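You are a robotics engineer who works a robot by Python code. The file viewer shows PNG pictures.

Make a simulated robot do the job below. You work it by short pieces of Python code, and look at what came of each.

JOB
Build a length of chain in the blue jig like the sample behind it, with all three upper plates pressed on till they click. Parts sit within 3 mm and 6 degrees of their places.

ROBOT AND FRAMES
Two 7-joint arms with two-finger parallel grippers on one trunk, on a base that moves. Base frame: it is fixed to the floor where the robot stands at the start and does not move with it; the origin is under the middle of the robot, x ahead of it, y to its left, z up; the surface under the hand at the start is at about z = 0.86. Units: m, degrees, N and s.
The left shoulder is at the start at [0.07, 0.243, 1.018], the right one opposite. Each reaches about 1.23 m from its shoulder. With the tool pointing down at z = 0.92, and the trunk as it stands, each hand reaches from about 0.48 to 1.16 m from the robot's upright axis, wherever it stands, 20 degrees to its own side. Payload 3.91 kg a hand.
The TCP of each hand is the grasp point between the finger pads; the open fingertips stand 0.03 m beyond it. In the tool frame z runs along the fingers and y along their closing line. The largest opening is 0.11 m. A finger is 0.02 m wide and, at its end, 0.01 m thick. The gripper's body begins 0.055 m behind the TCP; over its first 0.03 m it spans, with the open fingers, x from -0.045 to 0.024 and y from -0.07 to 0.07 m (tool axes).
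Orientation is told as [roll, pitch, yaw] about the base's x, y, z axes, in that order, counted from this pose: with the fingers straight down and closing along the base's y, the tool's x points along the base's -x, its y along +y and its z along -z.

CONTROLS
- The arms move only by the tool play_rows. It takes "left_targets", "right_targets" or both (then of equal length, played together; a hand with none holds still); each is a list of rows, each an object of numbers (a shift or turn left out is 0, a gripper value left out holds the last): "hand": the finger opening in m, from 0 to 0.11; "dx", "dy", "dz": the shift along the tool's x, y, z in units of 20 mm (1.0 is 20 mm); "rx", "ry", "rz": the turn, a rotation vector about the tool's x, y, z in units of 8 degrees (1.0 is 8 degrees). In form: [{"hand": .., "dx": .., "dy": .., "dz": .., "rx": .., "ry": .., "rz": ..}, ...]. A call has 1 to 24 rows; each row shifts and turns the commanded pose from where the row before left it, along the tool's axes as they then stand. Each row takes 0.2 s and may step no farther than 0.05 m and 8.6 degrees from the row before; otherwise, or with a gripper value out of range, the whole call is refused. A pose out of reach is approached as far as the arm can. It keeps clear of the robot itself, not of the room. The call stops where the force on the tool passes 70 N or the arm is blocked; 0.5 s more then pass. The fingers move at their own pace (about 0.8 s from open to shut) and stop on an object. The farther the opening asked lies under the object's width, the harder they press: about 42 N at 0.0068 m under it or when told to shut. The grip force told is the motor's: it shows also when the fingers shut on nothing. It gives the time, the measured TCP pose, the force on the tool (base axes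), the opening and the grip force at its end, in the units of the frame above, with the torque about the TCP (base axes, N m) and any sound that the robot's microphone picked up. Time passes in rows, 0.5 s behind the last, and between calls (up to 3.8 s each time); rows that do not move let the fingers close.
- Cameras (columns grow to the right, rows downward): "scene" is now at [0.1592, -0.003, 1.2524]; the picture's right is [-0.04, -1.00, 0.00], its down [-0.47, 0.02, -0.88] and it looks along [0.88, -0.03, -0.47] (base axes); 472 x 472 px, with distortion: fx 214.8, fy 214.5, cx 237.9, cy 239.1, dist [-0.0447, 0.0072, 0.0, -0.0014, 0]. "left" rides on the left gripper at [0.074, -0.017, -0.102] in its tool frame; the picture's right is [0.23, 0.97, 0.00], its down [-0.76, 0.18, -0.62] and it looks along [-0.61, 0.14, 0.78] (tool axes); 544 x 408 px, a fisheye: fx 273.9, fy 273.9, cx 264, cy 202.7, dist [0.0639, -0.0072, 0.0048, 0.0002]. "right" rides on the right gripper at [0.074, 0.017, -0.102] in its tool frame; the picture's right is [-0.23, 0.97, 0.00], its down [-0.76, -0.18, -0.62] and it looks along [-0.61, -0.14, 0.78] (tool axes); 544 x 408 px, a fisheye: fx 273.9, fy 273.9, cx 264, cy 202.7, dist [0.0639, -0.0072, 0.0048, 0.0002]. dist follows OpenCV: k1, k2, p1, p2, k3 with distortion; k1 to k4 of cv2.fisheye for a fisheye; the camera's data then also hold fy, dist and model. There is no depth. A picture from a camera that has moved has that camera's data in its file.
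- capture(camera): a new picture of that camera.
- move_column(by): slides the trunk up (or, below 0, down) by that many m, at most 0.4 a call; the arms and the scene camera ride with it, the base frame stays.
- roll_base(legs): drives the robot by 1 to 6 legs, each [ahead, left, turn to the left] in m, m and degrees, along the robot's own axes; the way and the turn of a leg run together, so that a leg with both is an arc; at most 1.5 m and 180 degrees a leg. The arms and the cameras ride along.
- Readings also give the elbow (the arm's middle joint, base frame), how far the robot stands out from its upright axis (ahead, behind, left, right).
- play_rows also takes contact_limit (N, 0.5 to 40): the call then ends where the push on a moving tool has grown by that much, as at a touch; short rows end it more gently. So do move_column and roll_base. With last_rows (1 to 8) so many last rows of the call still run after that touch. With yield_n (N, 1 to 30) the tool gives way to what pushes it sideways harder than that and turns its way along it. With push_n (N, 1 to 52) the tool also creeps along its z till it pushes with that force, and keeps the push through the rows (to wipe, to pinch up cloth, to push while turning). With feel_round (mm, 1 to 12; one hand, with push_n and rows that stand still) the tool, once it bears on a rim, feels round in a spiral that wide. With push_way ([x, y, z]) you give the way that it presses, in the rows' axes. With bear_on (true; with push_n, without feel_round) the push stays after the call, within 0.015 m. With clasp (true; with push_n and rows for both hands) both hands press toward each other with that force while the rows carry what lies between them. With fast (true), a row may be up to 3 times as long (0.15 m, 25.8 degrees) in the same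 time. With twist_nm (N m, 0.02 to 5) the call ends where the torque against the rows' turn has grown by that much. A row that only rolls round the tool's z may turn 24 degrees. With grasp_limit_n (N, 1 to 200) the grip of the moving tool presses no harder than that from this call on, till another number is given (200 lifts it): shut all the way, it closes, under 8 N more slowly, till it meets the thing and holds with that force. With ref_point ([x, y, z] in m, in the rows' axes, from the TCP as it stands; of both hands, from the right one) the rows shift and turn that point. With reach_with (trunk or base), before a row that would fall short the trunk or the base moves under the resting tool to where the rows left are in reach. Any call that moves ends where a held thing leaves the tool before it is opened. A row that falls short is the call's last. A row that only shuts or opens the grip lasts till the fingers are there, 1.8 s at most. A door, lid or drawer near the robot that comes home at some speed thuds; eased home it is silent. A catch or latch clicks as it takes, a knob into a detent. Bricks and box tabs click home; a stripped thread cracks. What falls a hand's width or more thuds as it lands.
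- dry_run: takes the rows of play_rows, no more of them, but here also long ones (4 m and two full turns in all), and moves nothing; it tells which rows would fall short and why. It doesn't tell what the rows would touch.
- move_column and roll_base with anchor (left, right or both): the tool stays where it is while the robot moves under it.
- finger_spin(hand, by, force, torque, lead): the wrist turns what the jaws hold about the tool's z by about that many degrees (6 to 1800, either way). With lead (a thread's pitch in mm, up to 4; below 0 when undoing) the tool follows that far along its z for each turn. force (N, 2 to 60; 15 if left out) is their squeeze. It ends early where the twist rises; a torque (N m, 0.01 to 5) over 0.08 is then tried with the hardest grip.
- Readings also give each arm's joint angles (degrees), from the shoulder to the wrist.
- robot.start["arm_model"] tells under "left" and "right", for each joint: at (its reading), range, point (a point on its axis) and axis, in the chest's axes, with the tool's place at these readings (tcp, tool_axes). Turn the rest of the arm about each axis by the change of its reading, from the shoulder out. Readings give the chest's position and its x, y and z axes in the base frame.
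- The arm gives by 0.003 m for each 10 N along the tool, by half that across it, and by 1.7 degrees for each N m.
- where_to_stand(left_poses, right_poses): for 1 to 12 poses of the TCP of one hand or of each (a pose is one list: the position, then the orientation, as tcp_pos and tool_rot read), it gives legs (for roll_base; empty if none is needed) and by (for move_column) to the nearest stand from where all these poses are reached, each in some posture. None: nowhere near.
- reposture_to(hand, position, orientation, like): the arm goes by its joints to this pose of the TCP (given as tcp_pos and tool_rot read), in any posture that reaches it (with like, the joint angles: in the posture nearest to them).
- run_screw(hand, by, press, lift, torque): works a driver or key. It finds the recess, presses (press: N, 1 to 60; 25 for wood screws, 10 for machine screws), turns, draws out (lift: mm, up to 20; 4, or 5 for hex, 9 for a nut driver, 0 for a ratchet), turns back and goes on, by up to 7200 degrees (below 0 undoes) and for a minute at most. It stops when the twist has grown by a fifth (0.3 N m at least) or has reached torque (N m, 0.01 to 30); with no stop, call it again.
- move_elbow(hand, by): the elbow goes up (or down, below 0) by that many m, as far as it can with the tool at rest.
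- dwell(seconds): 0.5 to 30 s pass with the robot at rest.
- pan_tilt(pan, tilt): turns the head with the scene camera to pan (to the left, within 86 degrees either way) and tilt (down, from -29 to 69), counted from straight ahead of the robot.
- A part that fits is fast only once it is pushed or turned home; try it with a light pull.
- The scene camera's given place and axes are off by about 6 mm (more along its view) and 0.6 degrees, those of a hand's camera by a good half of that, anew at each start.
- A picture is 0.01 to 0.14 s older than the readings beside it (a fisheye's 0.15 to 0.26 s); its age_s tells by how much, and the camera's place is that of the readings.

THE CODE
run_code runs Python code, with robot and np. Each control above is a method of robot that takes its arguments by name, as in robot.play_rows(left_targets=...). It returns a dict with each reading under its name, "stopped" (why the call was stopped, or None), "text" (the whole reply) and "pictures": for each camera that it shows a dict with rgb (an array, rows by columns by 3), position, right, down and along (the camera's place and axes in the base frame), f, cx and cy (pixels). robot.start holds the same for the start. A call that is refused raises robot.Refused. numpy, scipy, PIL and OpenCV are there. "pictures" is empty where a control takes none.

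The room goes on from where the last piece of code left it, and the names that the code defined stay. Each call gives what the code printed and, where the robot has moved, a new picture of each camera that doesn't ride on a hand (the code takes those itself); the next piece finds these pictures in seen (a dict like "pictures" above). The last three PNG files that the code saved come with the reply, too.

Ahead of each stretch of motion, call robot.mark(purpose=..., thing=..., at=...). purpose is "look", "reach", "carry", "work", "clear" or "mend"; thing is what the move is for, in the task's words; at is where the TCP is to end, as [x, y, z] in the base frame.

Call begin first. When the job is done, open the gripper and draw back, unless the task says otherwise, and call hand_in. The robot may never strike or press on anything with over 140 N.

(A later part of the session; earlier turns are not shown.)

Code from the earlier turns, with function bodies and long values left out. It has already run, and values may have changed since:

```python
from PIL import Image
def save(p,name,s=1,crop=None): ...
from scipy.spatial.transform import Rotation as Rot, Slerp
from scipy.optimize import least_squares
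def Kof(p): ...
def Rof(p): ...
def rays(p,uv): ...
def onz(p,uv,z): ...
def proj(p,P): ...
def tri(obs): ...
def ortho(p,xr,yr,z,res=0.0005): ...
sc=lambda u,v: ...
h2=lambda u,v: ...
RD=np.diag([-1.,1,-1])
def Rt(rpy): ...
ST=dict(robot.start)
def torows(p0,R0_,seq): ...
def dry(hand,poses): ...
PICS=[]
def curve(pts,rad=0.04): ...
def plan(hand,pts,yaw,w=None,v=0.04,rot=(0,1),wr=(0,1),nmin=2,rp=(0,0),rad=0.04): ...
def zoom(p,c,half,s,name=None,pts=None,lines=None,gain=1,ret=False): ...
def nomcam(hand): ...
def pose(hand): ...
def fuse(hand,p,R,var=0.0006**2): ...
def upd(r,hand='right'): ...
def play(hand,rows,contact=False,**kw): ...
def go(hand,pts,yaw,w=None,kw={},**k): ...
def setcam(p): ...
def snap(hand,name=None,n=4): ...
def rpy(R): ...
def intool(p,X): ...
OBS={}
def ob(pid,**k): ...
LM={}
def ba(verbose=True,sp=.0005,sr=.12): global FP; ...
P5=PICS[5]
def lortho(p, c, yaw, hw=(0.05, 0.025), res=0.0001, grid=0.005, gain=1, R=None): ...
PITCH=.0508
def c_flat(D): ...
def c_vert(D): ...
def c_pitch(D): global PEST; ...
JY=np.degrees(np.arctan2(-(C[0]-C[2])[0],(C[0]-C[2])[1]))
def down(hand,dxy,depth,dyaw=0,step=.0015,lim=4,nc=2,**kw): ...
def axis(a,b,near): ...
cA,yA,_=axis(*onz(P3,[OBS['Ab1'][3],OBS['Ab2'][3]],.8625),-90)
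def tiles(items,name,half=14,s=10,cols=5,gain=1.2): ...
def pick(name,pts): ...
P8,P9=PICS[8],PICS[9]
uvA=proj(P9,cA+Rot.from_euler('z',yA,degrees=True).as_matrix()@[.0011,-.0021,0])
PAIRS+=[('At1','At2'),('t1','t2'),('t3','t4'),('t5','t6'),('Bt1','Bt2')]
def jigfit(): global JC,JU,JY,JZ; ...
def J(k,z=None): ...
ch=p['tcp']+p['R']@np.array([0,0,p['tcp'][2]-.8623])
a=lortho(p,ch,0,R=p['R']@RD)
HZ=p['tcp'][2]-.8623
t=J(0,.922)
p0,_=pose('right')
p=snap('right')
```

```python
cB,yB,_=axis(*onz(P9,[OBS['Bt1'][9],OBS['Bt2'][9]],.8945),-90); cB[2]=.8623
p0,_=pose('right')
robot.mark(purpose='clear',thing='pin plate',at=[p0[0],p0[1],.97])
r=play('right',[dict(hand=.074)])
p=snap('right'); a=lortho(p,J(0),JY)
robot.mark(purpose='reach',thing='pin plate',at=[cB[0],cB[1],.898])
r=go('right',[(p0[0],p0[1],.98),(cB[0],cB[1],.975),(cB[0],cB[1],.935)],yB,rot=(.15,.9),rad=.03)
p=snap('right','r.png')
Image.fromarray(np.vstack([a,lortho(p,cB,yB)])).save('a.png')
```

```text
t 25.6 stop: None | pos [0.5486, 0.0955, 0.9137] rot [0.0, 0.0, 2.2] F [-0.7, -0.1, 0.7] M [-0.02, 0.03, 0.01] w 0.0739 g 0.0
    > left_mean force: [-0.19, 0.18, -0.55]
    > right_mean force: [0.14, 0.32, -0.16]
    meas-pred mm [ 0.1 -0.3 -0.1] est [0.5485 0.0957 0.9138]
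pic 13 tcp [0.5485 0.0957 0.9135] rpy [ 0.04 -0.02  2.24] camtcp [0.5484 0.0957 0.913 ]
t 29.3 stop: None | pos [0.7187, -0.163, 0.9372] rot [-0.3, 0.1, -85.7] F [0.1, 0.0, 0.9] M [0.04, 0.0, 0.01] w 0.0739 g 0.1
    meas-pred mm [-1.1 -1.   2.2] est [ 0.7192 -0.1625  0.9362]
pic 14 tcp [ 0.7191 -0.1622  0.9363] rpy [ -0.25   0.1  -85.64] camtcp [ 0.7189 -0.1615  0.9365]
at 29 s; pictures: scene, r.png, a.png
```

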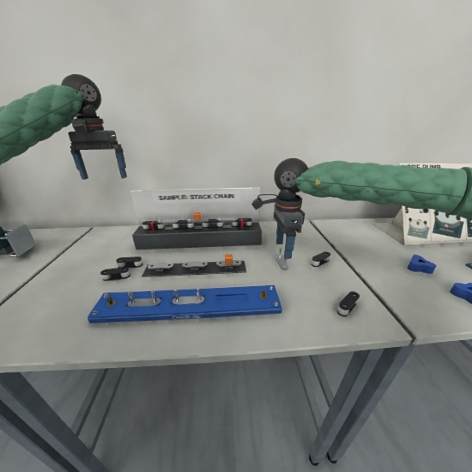

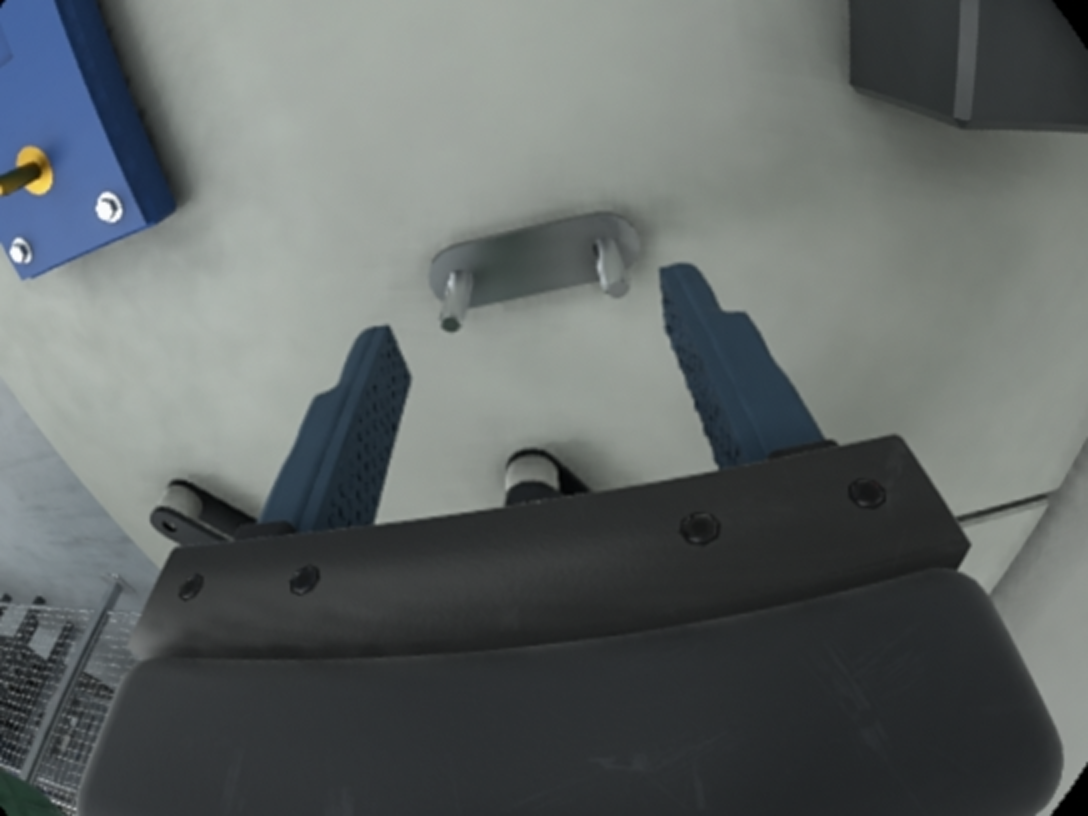

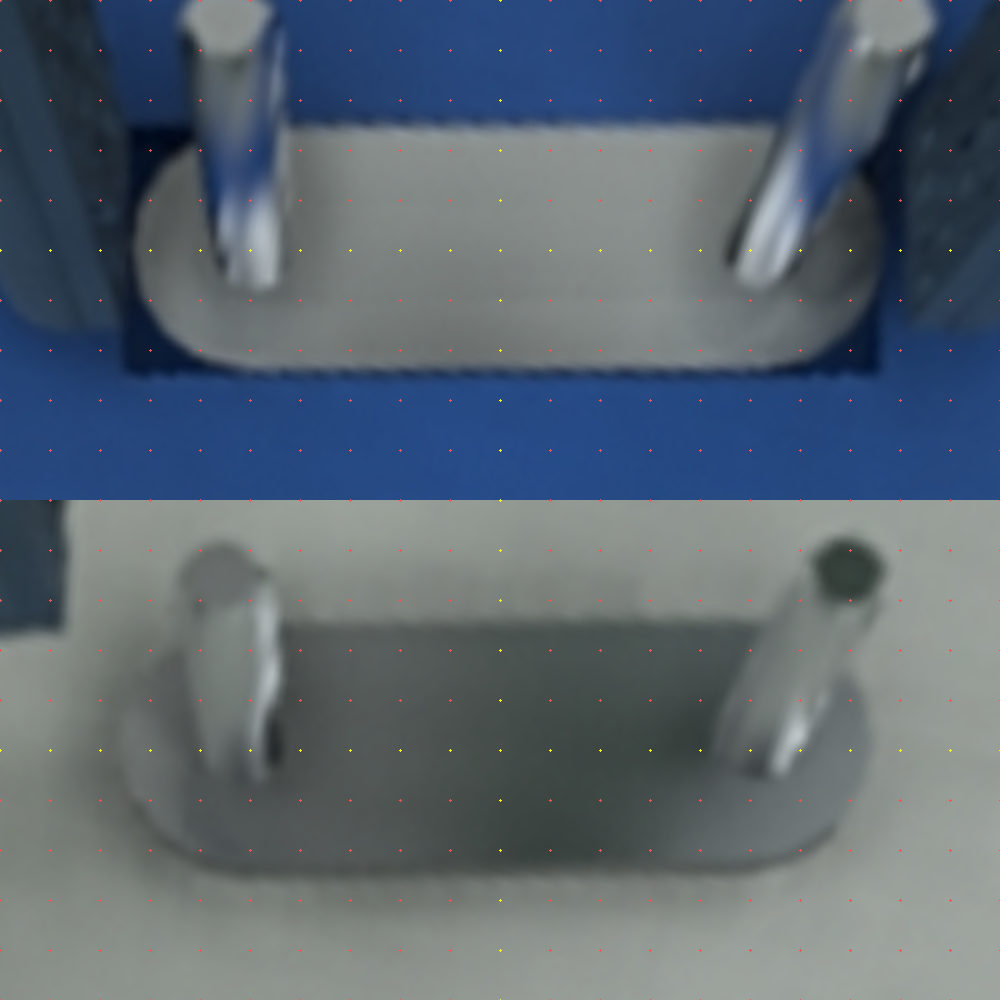

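```python
def loc(c,yaw,fwd,left,z=None):
    q=np.array(c,float)+Rot.from_euler('z',yaw,degrees=True).as_matrix()@[fwd/1000,left/1000,0]
    if z is not None:q[2]=z
    return q
r=go('right',[loc(cB,yB,.9,.4,.898)],yB+.2,v=.02,w=.07)
r=play('right',[dict(hand=0.)])
p=snap('right'); HZ=p['tcp'][2]-.8623
assert .056<ST['right_grip_width']<.06
t=J(-2,.922)
robot.mark(purpose='carry',thing='pin plate',at=list(J(-2,.9135)))
p0,_=pose('right')
r=go('right',[(p0[0],p0[1],.975),(t[0],t[1],.975),t],JY,rot=(.12,.9),rad=.025)
p=snap('right','r.png')
Image.fromarray(np.vstack([lortho(p,J(-2),JY),lortho(p,J(-2,p['tcp'][2]-HZ),JY)])).save('a.png')
```

```text
t 30.5 stop: None | pos [0.7211, -0.1615, 0.8984] rot [0.0, 0.1, -85.2] F [0.5, 0.2, -0.5] M [0.01, -0.01, 0.0] w 0.07 g 0.1
    meas-pred mm [0.8 1.4 0.4] est [ 0.7205 -0.1624  0.8981]
t 31.3 stop: None | pos [0.7211, -0.162, 0.8988] rot [0.0, 0.0, -85.2] F [-0.9, 0.3, -0.2] M [-0.01, -0.02, 0.02] w 0.058 g 23.1
    > left_mean force: [0.13, -0.2, -0.08]
    > right_mean force: [0.27, 0.17, 0.26]
    meas-pred mm [0.6 0.4 0.7] est [ 0.7207 -0.1623  0.8983]
pic 15 tcp [ 0.7207 -0.1625  0.898 ] rpy [ -0.    -0.01 -85.24] camtcp [ 0.7207 -0.1632  0.8967]
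t 34.8 stop: None | pos [0.5519, -0.004, 0.9215] rot [-0.2, -0.3, 1.9] F [0.6, -0.4, -1.5] M [-0.01, 0.0, -0.01] w 0.0579 g 22.3
    meas-pred mm [-0.9  1.  -0.5] est [ 0.5524 -0.0045  0.9217]
pic 16 tcp [ 0.5522 -0.0044  0.9215] rpy [-0.09 -0.23  2.08] camtcp [ 0.552  -0.0041  0.9209]
at 35 s; pictures: scene, r.png, a.png
```

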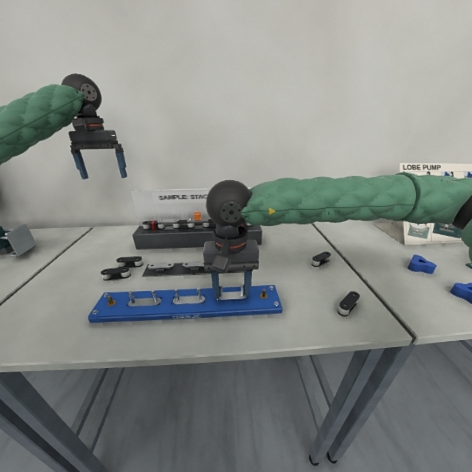

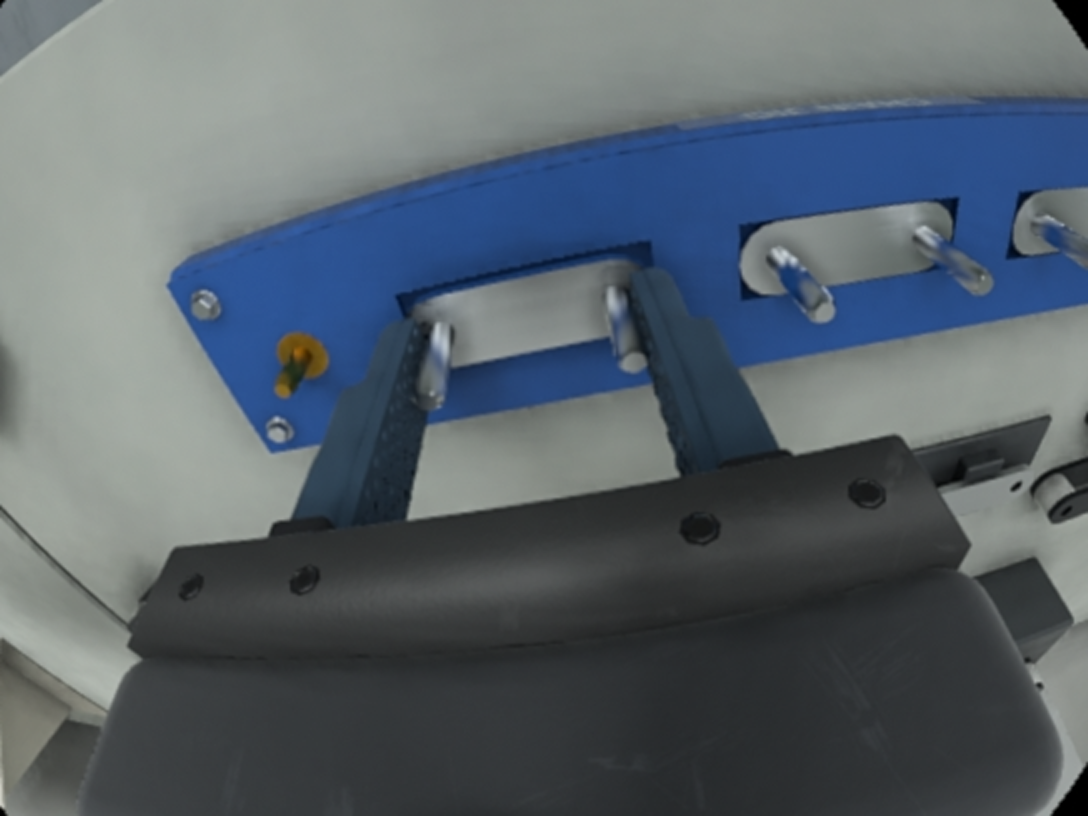

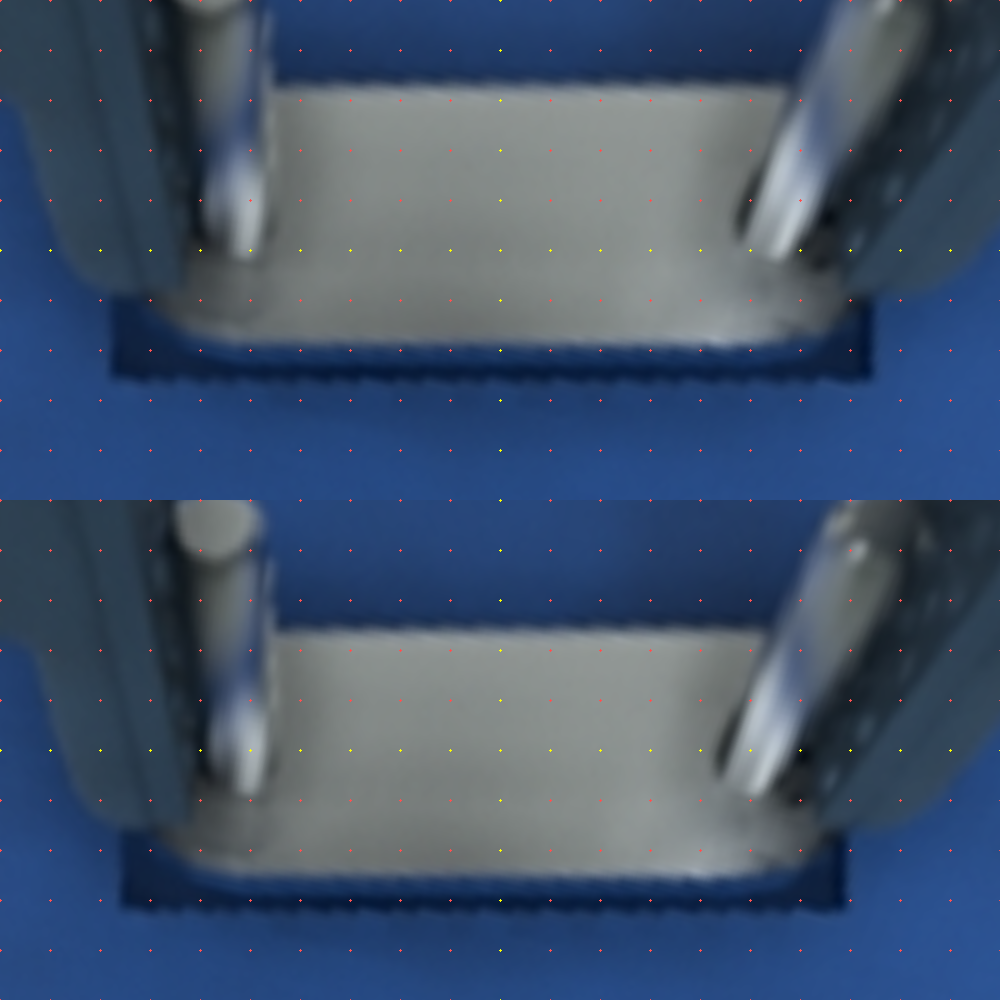

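```python
r=down('right',(-.0002,.0002),.0105)
p=snap('right')
Image.fromarray(lortho(p,J(-2),JY)).save('a.png')
P11,P14,P16=PICS[11],PICS[14],PICS[16]
it=[(P14,(85,263),'l1a'),(P14,proj(P14,LM['jc'])[0],'jc'),(P14,proj(P14,LM['pRb'])[0],'pRb'),(P14,(225,162),'Bt1'),(P14,(309,144),'Bt2')]
it+=[(P16,proj(P16,LM[n])[0],n) for n in('pRb','pRt','jc','p3a','p3b','p2a','p2b','p2c')]+[(P16,proj(P16,J(k,.9115))[0],n) for k,n in((.5,'t3'),(-.5,'t4'))]
tiles(it,'b.png')
it=[(P11,proj(P11,LM[n])[0],n) for n in('pRb','pLb','pLt','jc','p3b','p2a','p2b','p1a','p1b')]+[(P11,proj(P11,J(k,.9115))[0],n) for k,n in((2.5,'t1'),(1.5,'t2'))]+[(P11,(494,239),'l4a'),(P11,(533,223),'l4b'),(P11,(500,266),'l3b'),(P5,(419,205),'l4b')]
tiles(it,'c.png')
```

```text
t 36.8 stop: stopped in row 7 (right hand): the force on the tool changed by as much as was asked; the commanded pose now lies on the row's line, as far along as the tool got | pos [0.5513, -0.0057, 0.9143] rot [-0.1, -0.2, 1.9] F [0.0, 0.1, 1.2] M [0.02, 0.05, -0.02] w 0.0579 g 22.8
    > stopped in row 7 (right hand): the force on the tool changed by as much as was asked; the commanded pose now lies on the row's line, as far along as the tool got
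    meas-pred mm [-0.7 -1.5  3.3] est [ 0.5513 -0.0057  0.9143]
pic 17 tcp [ 0.5523 -0.0046  0.9132] rpy [-0.05 -0.24  1.96] camtcp [ 0.5533 -0.0035  0.9122]
at 37 s; pictures: scene, a.png, b.png, c.png
```

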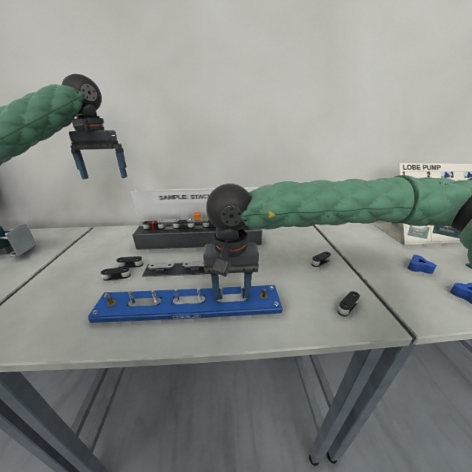

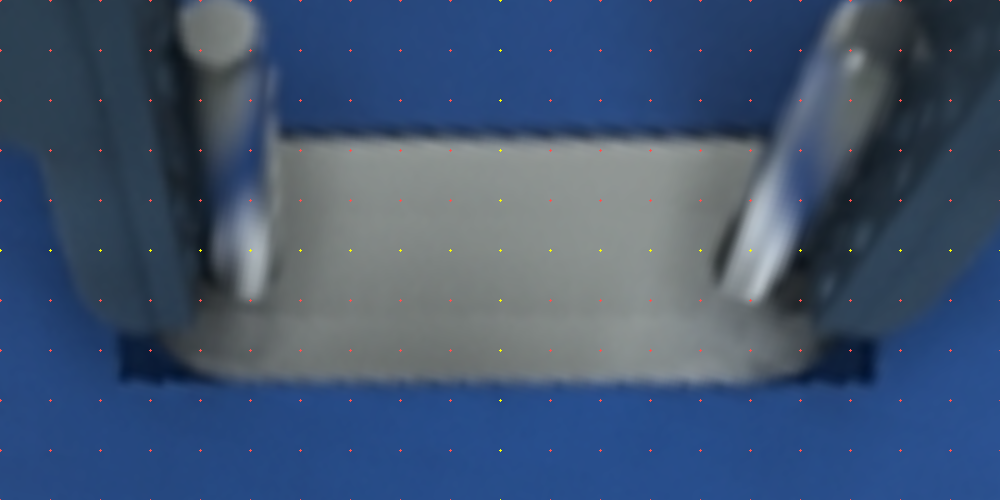

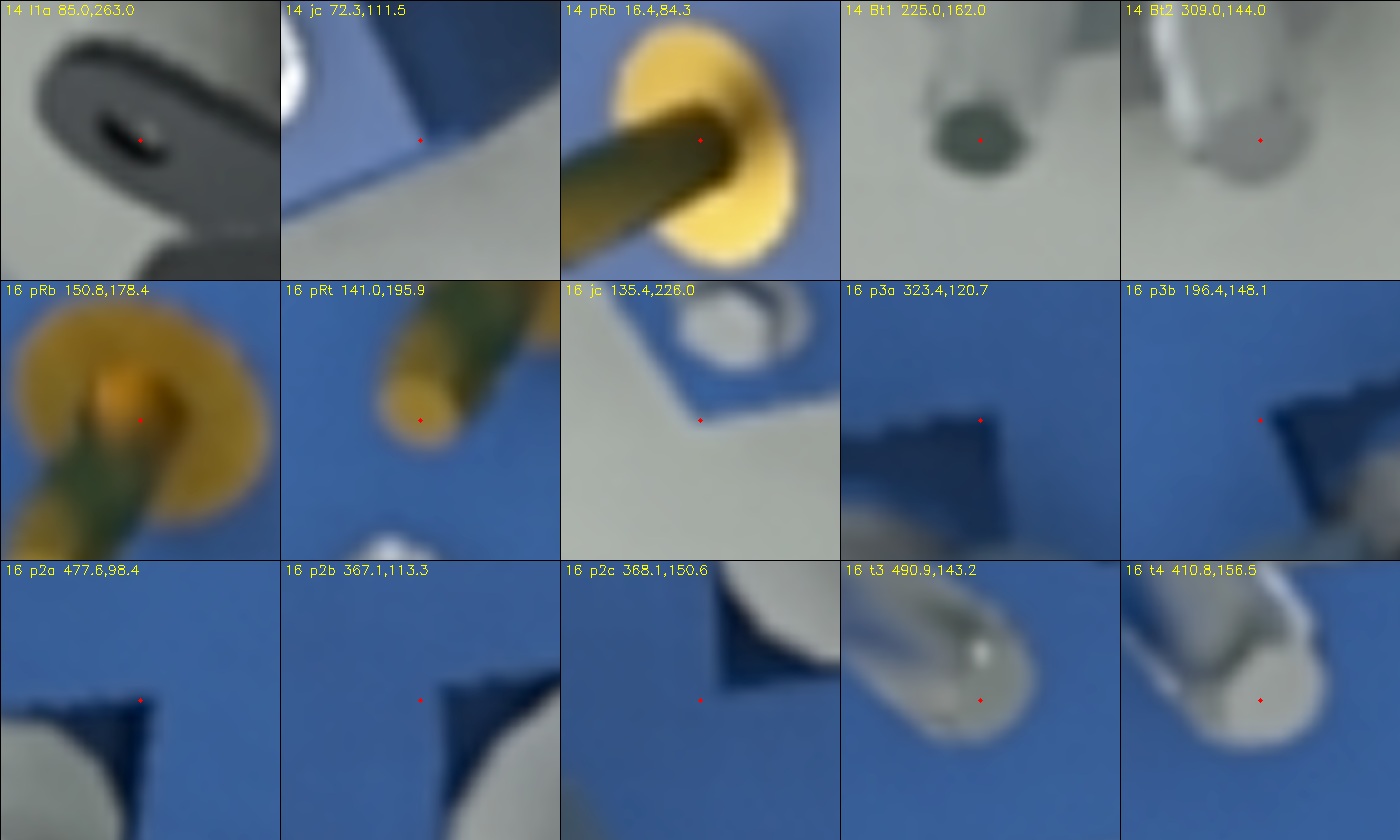

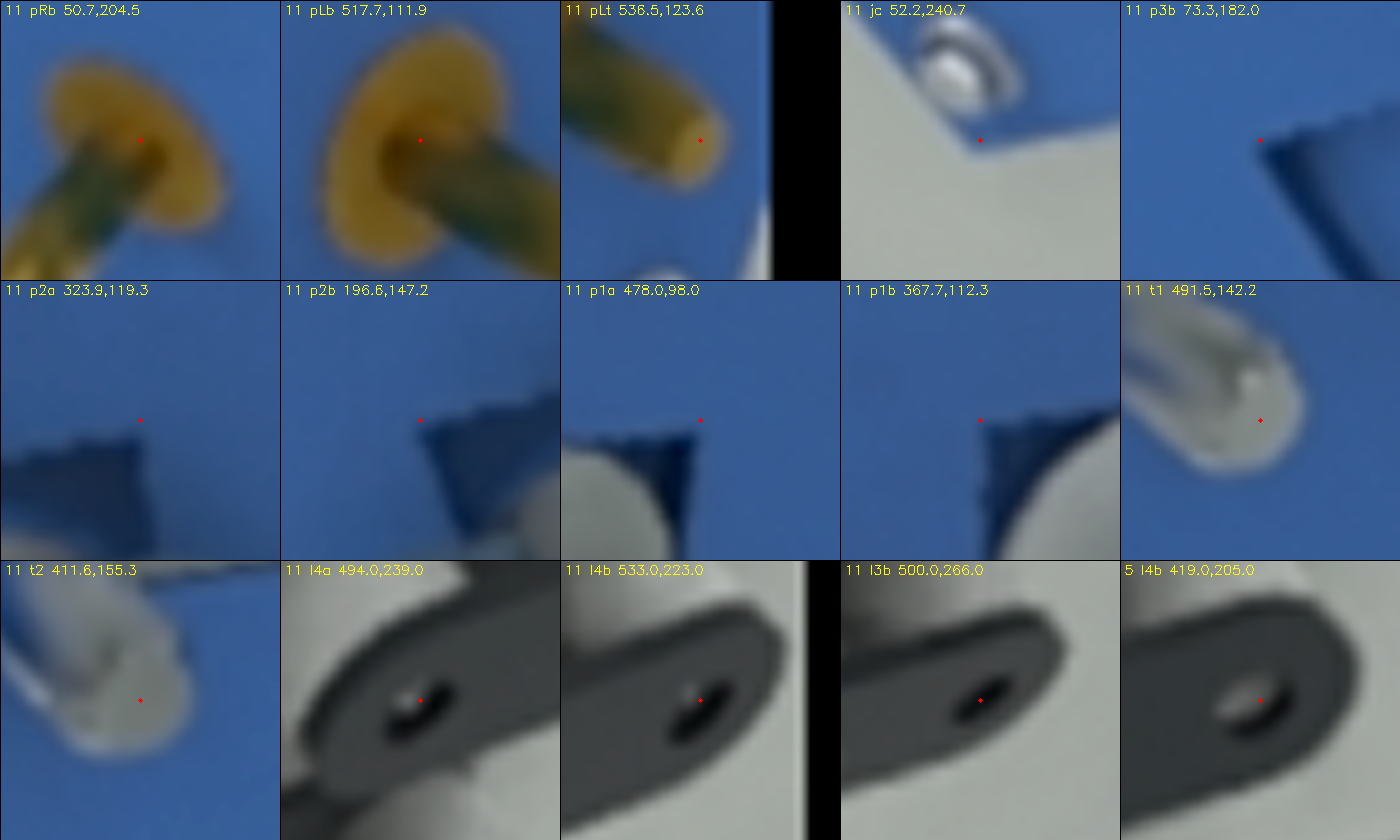

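```python
pick('b.png',[(133,139),(704,145),(979,140),(1257,144),(140,409),(421,413),(699,427),(997,412),(1267,410),(157,697),(440,686),(720,693),(992,684),(1272,692)])
pick('c.png',[(135,146),(414,146),(695,151),(975,156),(1255,150),(140,436),(417,431),(698,434),(984,429),(1262,415),(142,699),(419,709),(700,709),(982,700),(1255,706)])
PAIRS+=[('l1a','l1b'),('l2a','l2b'),('l3a','l3b'),('l4a','l4b')]
ba(); jigfit()
c1,y1,_=axis(LM['l1a'],LM['l1b'],40); print(c1,y1)
```

```text
cost 33.93834888193149 n 153
camR [ 0.7992  0.3782 -0.3156 -0.0912 -0.1193 -0.0658] [0.512  0.2773 0.7622 0.0794 0.1321 0.0766]
camL [-1.1867  1.7262 -1.5995 -0.1358 -0.0681  0.0839] [0.7806 0.8741 0.8769 0.2641 0.2837 0.1887]
fing [ 9.7324  0.9255 30.066 ]
 pic 0 [-0.28  0.11 -0.09  0.    0.06 -0.02]
 pic 2 [ 0.39 -0.08 -0.4   0.02 -0.07  0.03]
 pic 3 [-0.44  0.13  0.23  0.03  0.   -0.01]
 pic 5 [ 0.27  0.35  0.35  0.02 -0.08  0.01]
 pic 8 [-0.07 -0.37 -0.14 -0.1  -0.03 -0.06]
 pic 9 [0.4  0.07 0.94 0.02 0.06 0.04]
 pic 11 [-0.46  0.16 -0.23  0.11  0.05  0.01]
 pic 14 [-0.33  0.24 -0.12 -0.    0.06  0.01]
 pic 16 [ 0.53 -0.75 -0.33  0.02  0.01  0.01]
  u3r [ 0.7032 -0.023   0.8777] [0.4 0.5 1. ]
  mat1 [ 0.6751 -0.0483  0.8632] [0.4 0.4 0.9]
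  mat2 [ 0.7333 -0.0459  0.863 ] [0.5 0.5 1. ]
  Ct1 [ 0.6336 -0.2398  0.896 ] [0.5 0.3 0.9]
  Ct2 [ 0.6422 -0.1897  0.896 ] [0.5 0.3 0.9]
  l2a [ 0.7039 -0.2627  0.8841] [0.9 0.6 1.6]
  Cb1 [ 0.6336 -0.2398  0.8625] [0.5 0.3 1. ]
  Cb2 [ 0.6422 -0.1897  0.8625] [0.5 0.3 1. ]
  l1b [ 0.5448 -0.2995  0.8825] [0.5 0.8 1.3]
  jc [ 0.5946 -0.1145  0.8792] [0.4 0.3 0.8]
  p1a [0.5309 0.2356 0.8792] [0.6 0.3 0.8]
  p1b [0.5339 0.16   0.8792] [0.5 0.3 0.8]
  p1d [0.5557 0.2363 0.8792] [0.6 0.4 0.8]
  p2a [0.5348 0.1341 0.8792] [0.5 0.3 0.8]
  p2b [0.5378 0.0585 0.8792] [0.4 0.3 0.8]
  p2c [0.5625 0.0593 0.8792] [0.5 0.3 0.8]
  p3a [0.5388 0.0327 0.8792] [0.4 0.3 0.8]
  p3b [ 0.5416 -0.0431  0.8792] [0.4 0.3 0.8]
  p3c [ 0.5667 -0.0423  0.8792] [0.5 0.4 0.8]
  p3d [0.5638 0.0332 0.8792] [0.5 0.5 0.8]
  pLb [0.5418 0.274  0.8796] [0.6 0.5 1. ]
  pLt [0.5418 0.274  0.8985] [0.6 0.5 1. ]
  pRb [ 0.5554 -0.0809  0.8794] [0.4 0.3 0.8]
  jd [0.5785 0.3106 0.8792] [0.7 0.5 0.8]
  pRt [ 0.5554 -0.0809  0.8986] [0.4 0.3 0.8]
  At1 [ 0.6795 -0.1028  0.8953] [0.4 0.4 0.8]
  Bt1 [ 0.6946 -0.1644  0.895 ] [0.4 0.7 1.1]
  Bt2 [ 0.7453 -0.1602  0.895 ] [0.4 0.7 1.1]
  l1a [ 0.5112 -0.2614  0.8824] [1.5 1.7 1.3]
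  t2 [0.5455 0.173  0.9114] [0.5 0.3 0.8]
  t1 [0.5432 0.2237 0.9114] [0.6 0.4 0.8]
  l4b [0.6598 0.3466 0.8839] [1.4 1.2 1.4]
[0.5487 0.0967 0.8792] 2.2141615521150517 [0.0125 0.0378] 0.2810799512255602
[ 0.528  -0.2805  0.8825] 41.414693030949564
at 37 s; pictures: none, as the robot has not moved
```

```python
p0,_=pose('right')
robot.mark(purpose='clear',thing='pin plate',at=[p0[0],p0[1],.965])
r=play('right',[dict(hand=.072)])
p=snap('right'); a=lortho(p,J(-2),JY)
robot.mark(purpose='reach',thing='roller link',at=[c1[0],c1[1],.892])
r=go('right',[(p0[0],p0[1],.975),(c1[0],c1[1],.97),(c1[0],c1[1],.935)],y1-90,w=.045,wr=(.3,1),rot=(.17,.9),rad=.03)
p=snap('right','r.png')
c1[2]=.883
Image.fromarray(np.vstack([a,lortho(p,c1,y1,gain=1.5)])).save('a.png')
```

```text
t 37.4 stop: None | pos [0.5514, -0.0059, 0.9139] rot [-0.2, -0.2, 1.9] F [0.5, -0.5, -0.6] M [0.01, -0.01, 0.02] w 0.0718 g 0.0
    > left_mean force: [0.14, -0.16, 0.04]
    > right_mean force: [0.15, 0.28, 0.66]
    meas-pred mm [-0.9 -1.3  0.7] est [ 0.552  -0.0051  0.9135]
pic 18 tcp [ 0.5523 -0.0047  0.913 ] rpy [-0.08 -0.23  1.96] camtcp [ 0.5533 -0.0036  0.9117]
t 40.6 stop: None | pos [0.5294, -0.2795, 0.9375] rot [-0.1, 0.1, -48.3] F [0.1, 0.7, 0.2] M [0.02, 0.01, 0.0] w 0.0444 g 0.1
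    meas-pred mm [1.4 1.  2.5] est [ 0.5288 -0.28    0.9363]
pic 19 tcp [ 0.5291 -0.2798  0.9368] rpy [ -0.06   0.05 -48.4 ] camtcp [ 0.5297 -0.2794  0.9378]
at 41 s; pictures: scene, r.png, a.png
```

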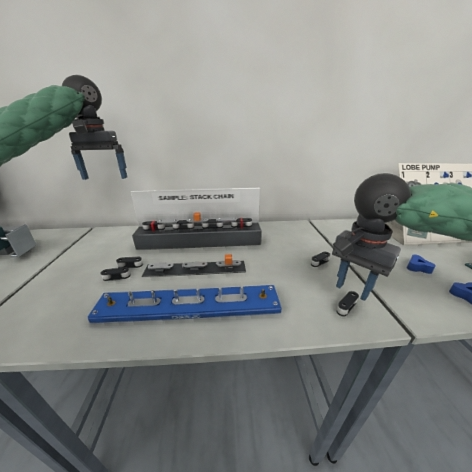

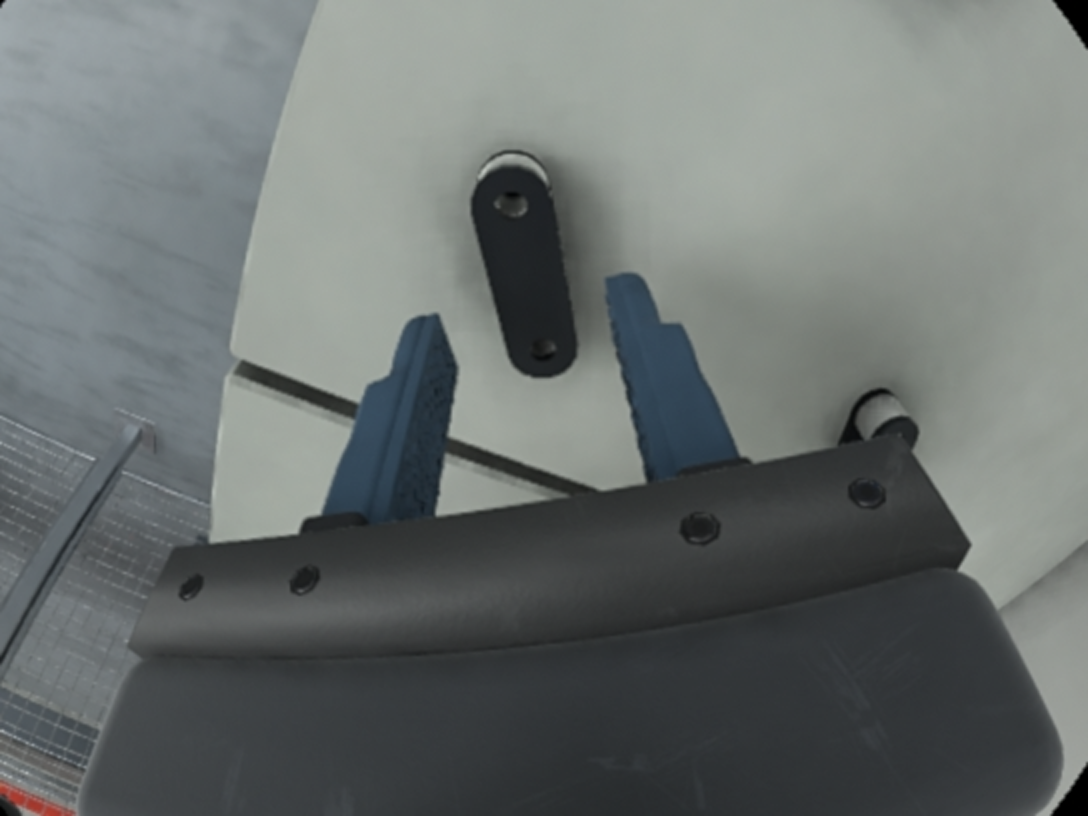

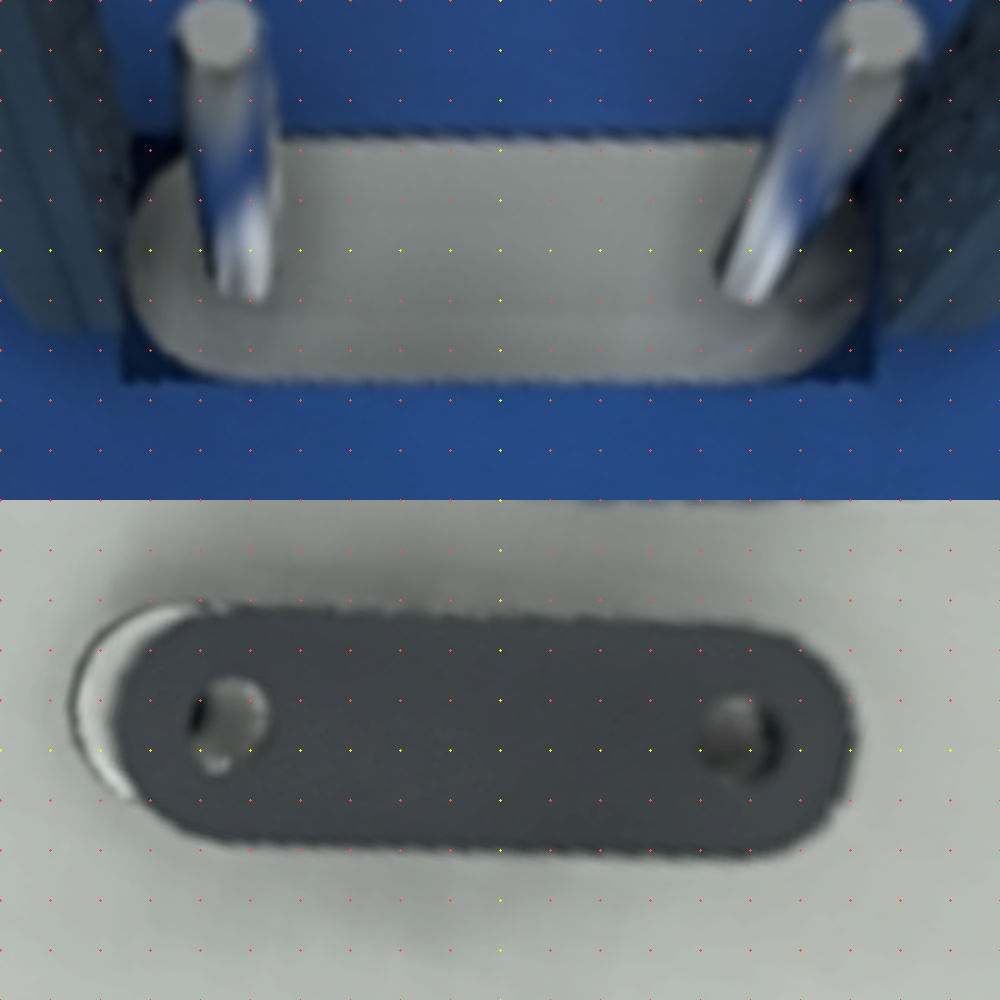

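```python
g=loc(c1,y1,1.55,1.3,.8912)
r=go('right',[g],y1-1.7-90,v=.018,w=.04)
r=play('right',[dict(hand=0.)],grasp_limit_n=30)
p=snap('right','r.png')
def held(p,hz,**k):
    return lortho(p,p['tcp']+p['R']@[0,0,hz],0,R=p['R']@RD@Rot.from_euler('z',90,degrees=True).as_matrix(),**k)
HZ=p['tcp'][2]-.883
Image.fromarray(held(p,HZ,gain=1.5)).save('a.png')
```

```text
t 42.1 stop: None | pos [0.5283, -0.2786, 0.8904] rot [-0.1, 0.2, -50.2] F [0.2, -0.1, -0.3] M [0.04, 0.0, 0.03] w 0.0404 g 0.0
    meas-pred mm [-0.  -0.1 -0.8] est [ 0.5283 -0.2785  0.8909]
t 43.5 stop: None | pos [0.5281, -0.2786, 0.8907] rot [0.2, 0.2, -50.2] F [-0.2, 1.7, 1.6] M [0.05, 0.02, -0.02] w 0.0231 g 25.8
    > left_mean force: [0.03, 0.13, -0.01]
    > right_mean force: [0.04, 0.09, 0.52]
    meas-pred mm [-0.2 -0.1 -0.2] est [ 0.5283 -0.2785  0.8909]
pic 20 tcp [ 0.5282 -0.2789  0.8906] rpy [  0.06   0.11 -50.25] camtcp [ 0.5281 -0.2801  0.8895]
at 44 s; pictures: scene, r.png, a.png
```

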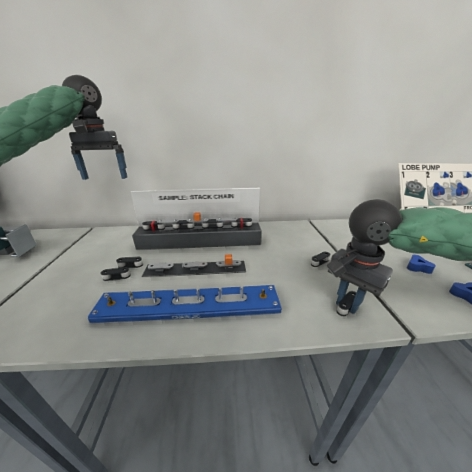

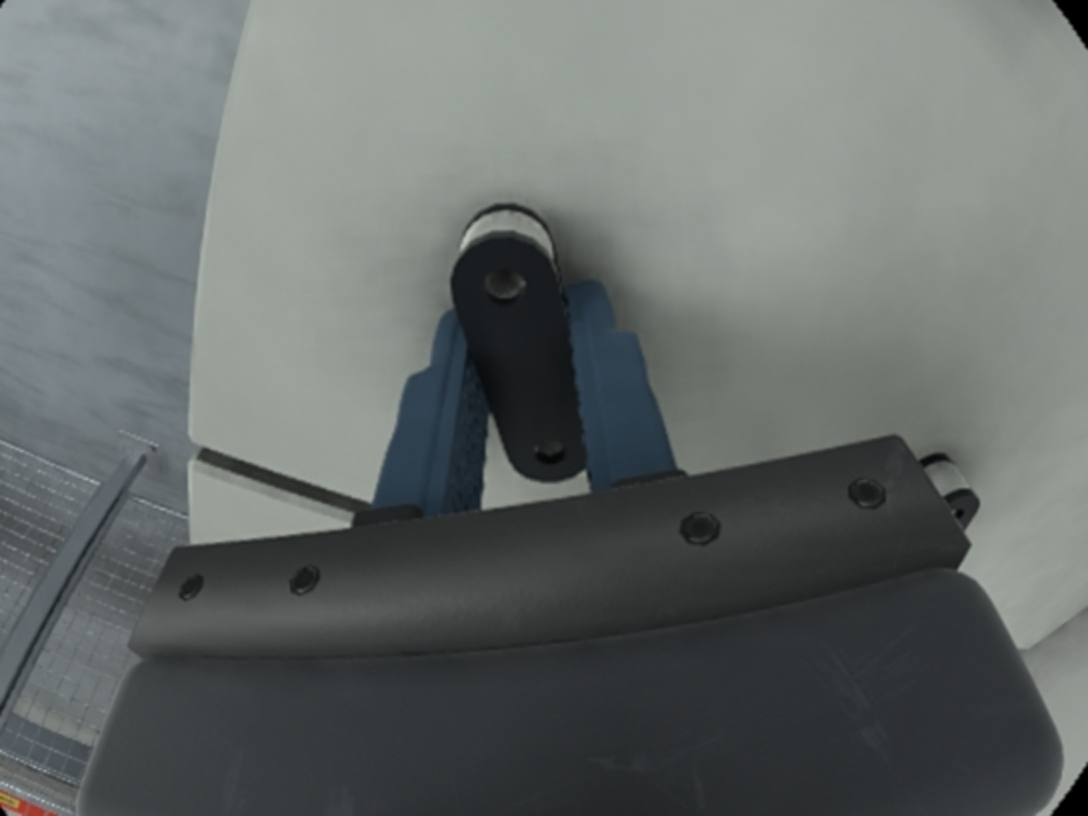

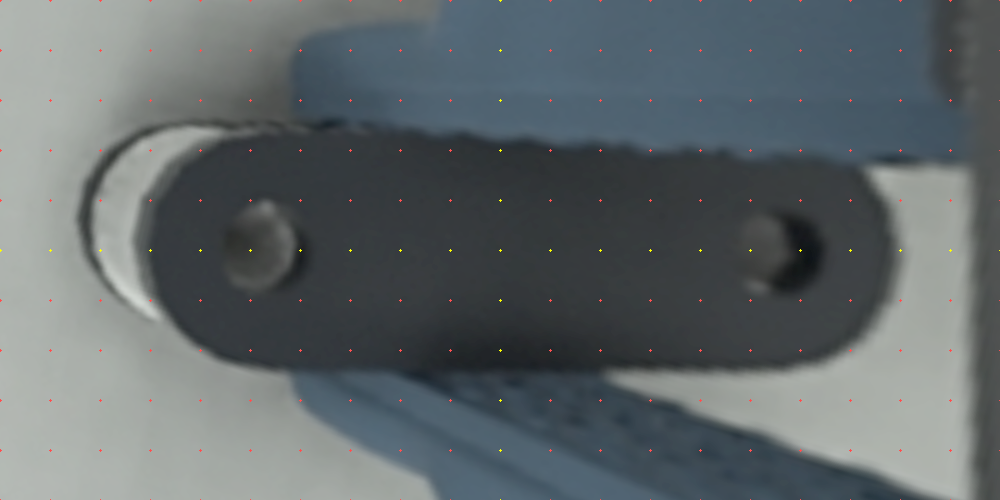

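```python
t=loc(J(-3),JY,0,2.1,.949)
robot.mark(purpose='carry',thing='roller link',at=[t[0],t[1],.911])
p0,_=pose('right')
r=go('right',[(p0[0],p0[1],.97),(t[0],t[1],.975),t],JY-90,rot=(.12,.9),rad=.03)
p=snap('right','r.png')
Image.fromarray(np.vstack([lortho(p,J(-2.7),JY,hw=(.09,.05),res=.00015,grid=.01),lortho(p,J(-2.5,.9114),JY,hw=(.06,.025)),lortho(p,J(-3,p['tcp'][2]-HZ),JY,hw=(.06,.02),gain=1.5)])).save('a.png')
```

```text
t 46.7 stop: None | pos [0.5552, -0.0553, 0.9491] rot [-0.1, 0.2, -87.6] F [-0.2, -0.1, -0.9] M [0.04, 0.0, 0.03] w 0.0231 g 24.9
    meas-pred mm [ 0.7 -1.8  0.1] est [ 0.5549 -0.0544  0.9491]
pic 21 tcp [ 0.555  -0.0545  0.9487] rpy [ -0.11   0.09 -87.67] camtcp [ 0.5551 -0.0546  0.948 ]
at 47 s; pictures: scene, r.png, a.png
```

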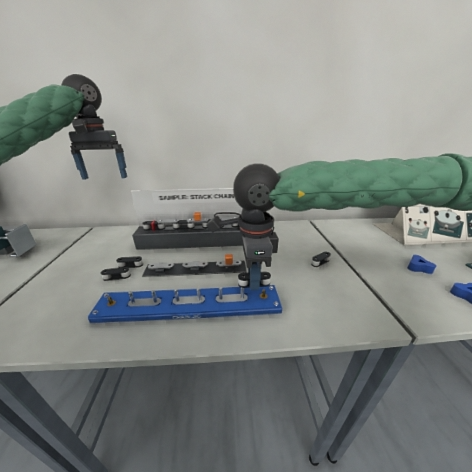

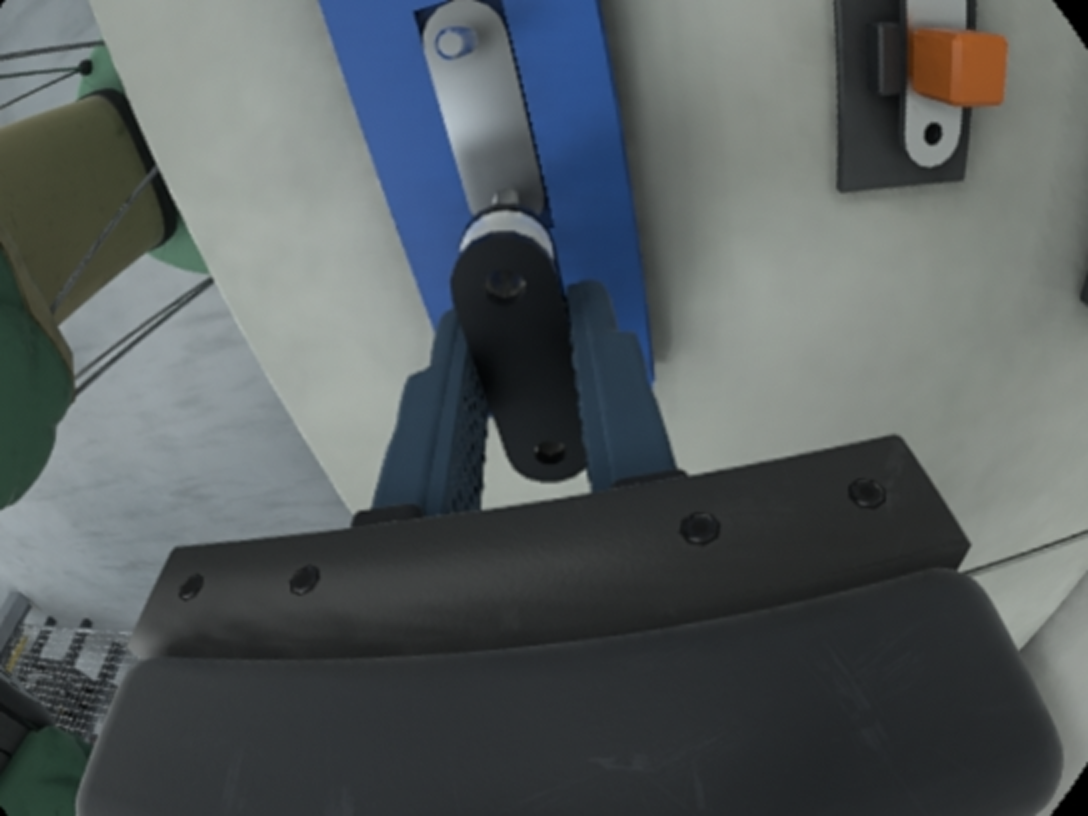

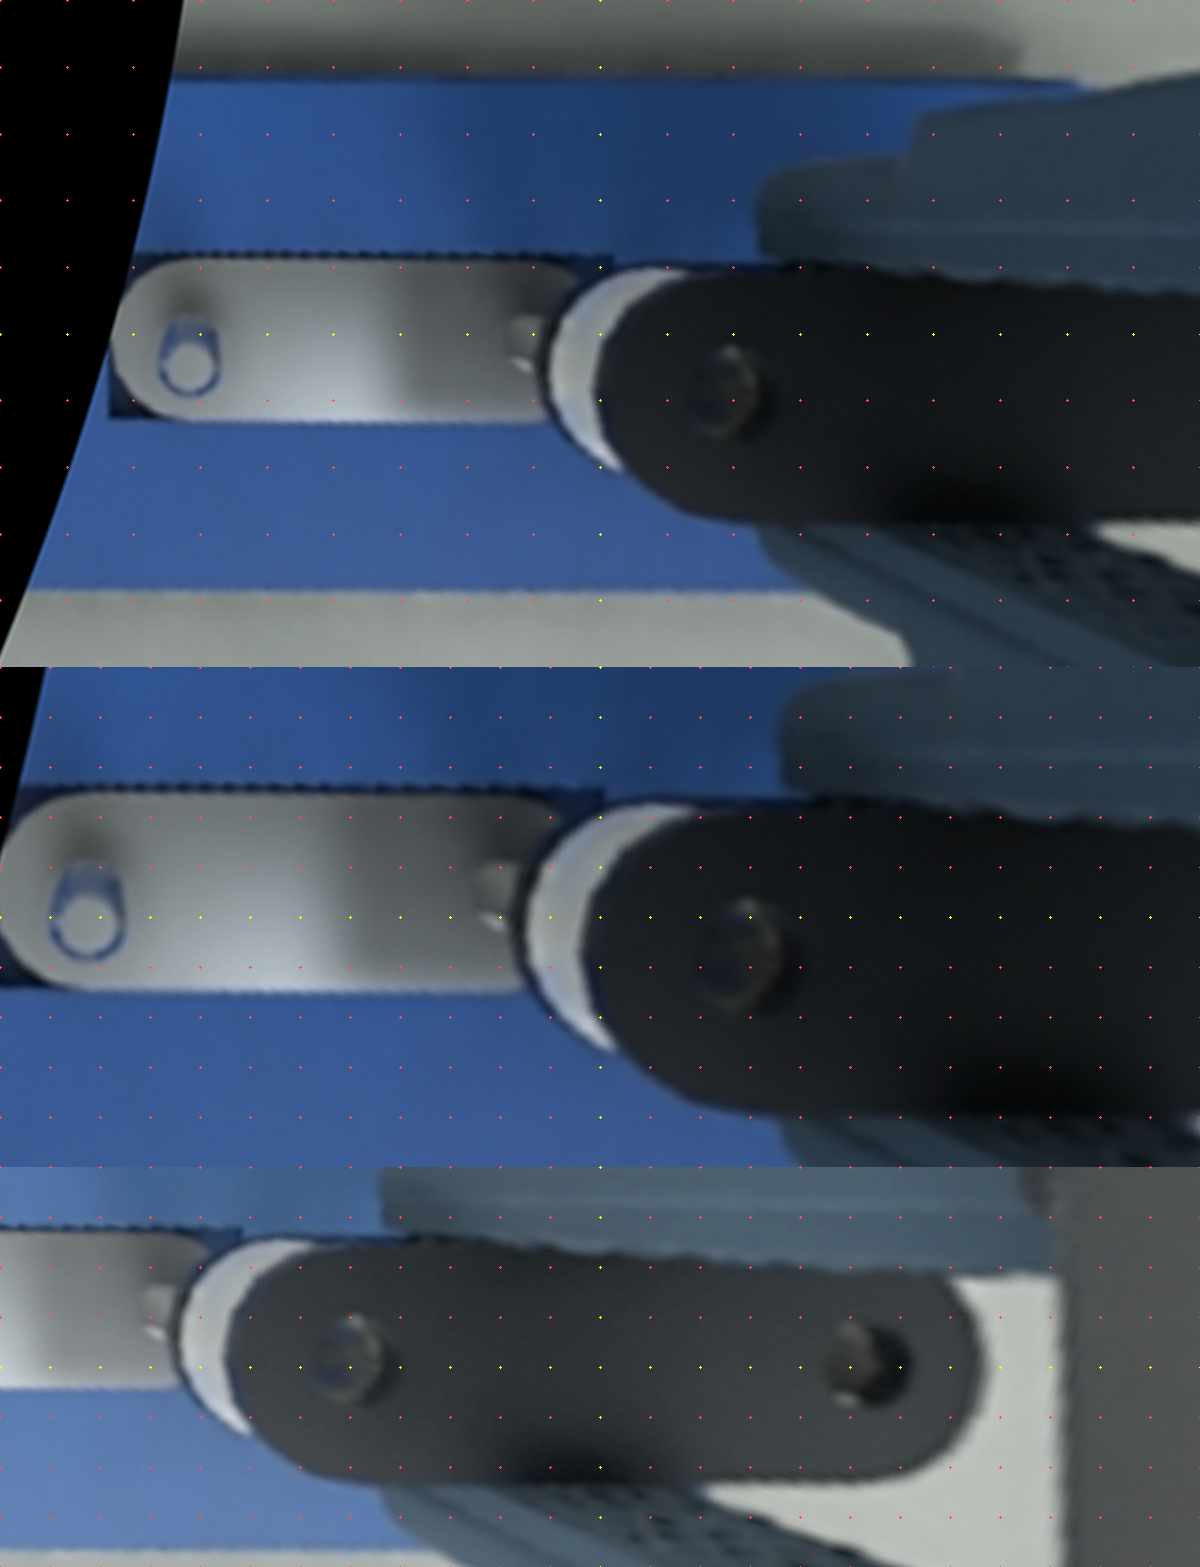

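```python
def down2(hand,fwd,left,steps,dyaw=0,lim=4,nc=2,**kw):
    p,R=pose(hand); seq=[]; d=loc([0,0,0],JY,fwd,left); zs=np.cumsum(steps)/1000
    for i,z in enumerate(zs):
        f=min(1,(i+1)/nc); seq.append((p+d*f-[0,0,z],Rot.from_euler('z',dyaw*f,degrees=True).as_matrix()@R,None))
    return play(hand,torows(p,R,seq),contact_limit=lim,**kw)
LSTEP=[1,1.5,1.5,1.5,1.5,2,3,3,3,2,2,3,3,3,3,2,1.5,1.5,1.5]
r=down2('right',-1.25,1.75,LSTEP)
p=snap('right','r.png')
```

```text
t 49.6 stop: stopped in row 12 (right hand): the force on the tool changed by as much as was asked; the commanded pose now lies on the row's line, as far along as the tool got | pos [0.5532, -0.052, 0.9273] rot [-0.1, 0.1, -87.6] F [0.3, 0.1, -1.4] M [0.0, -0.02, -0.02] w 0.0231 g 25.2
    > stopped in row 12 (right hand): the force on the tool changed by as much as was asked; the commanded pose now lies on the row's line, as far along as the tool got
    meas-pred mm [-0.4  0.8 19.1] est [ 0.5532 -0.052   0.9273]
pic 22 tcp [ 0.5537 -0.0528  0.9272] rpy [ -0.19   0.01 -87.61] camtcp [ 0.5542 -0.0537  0.9271]
at 50 s; pictures: scene, r.png
```

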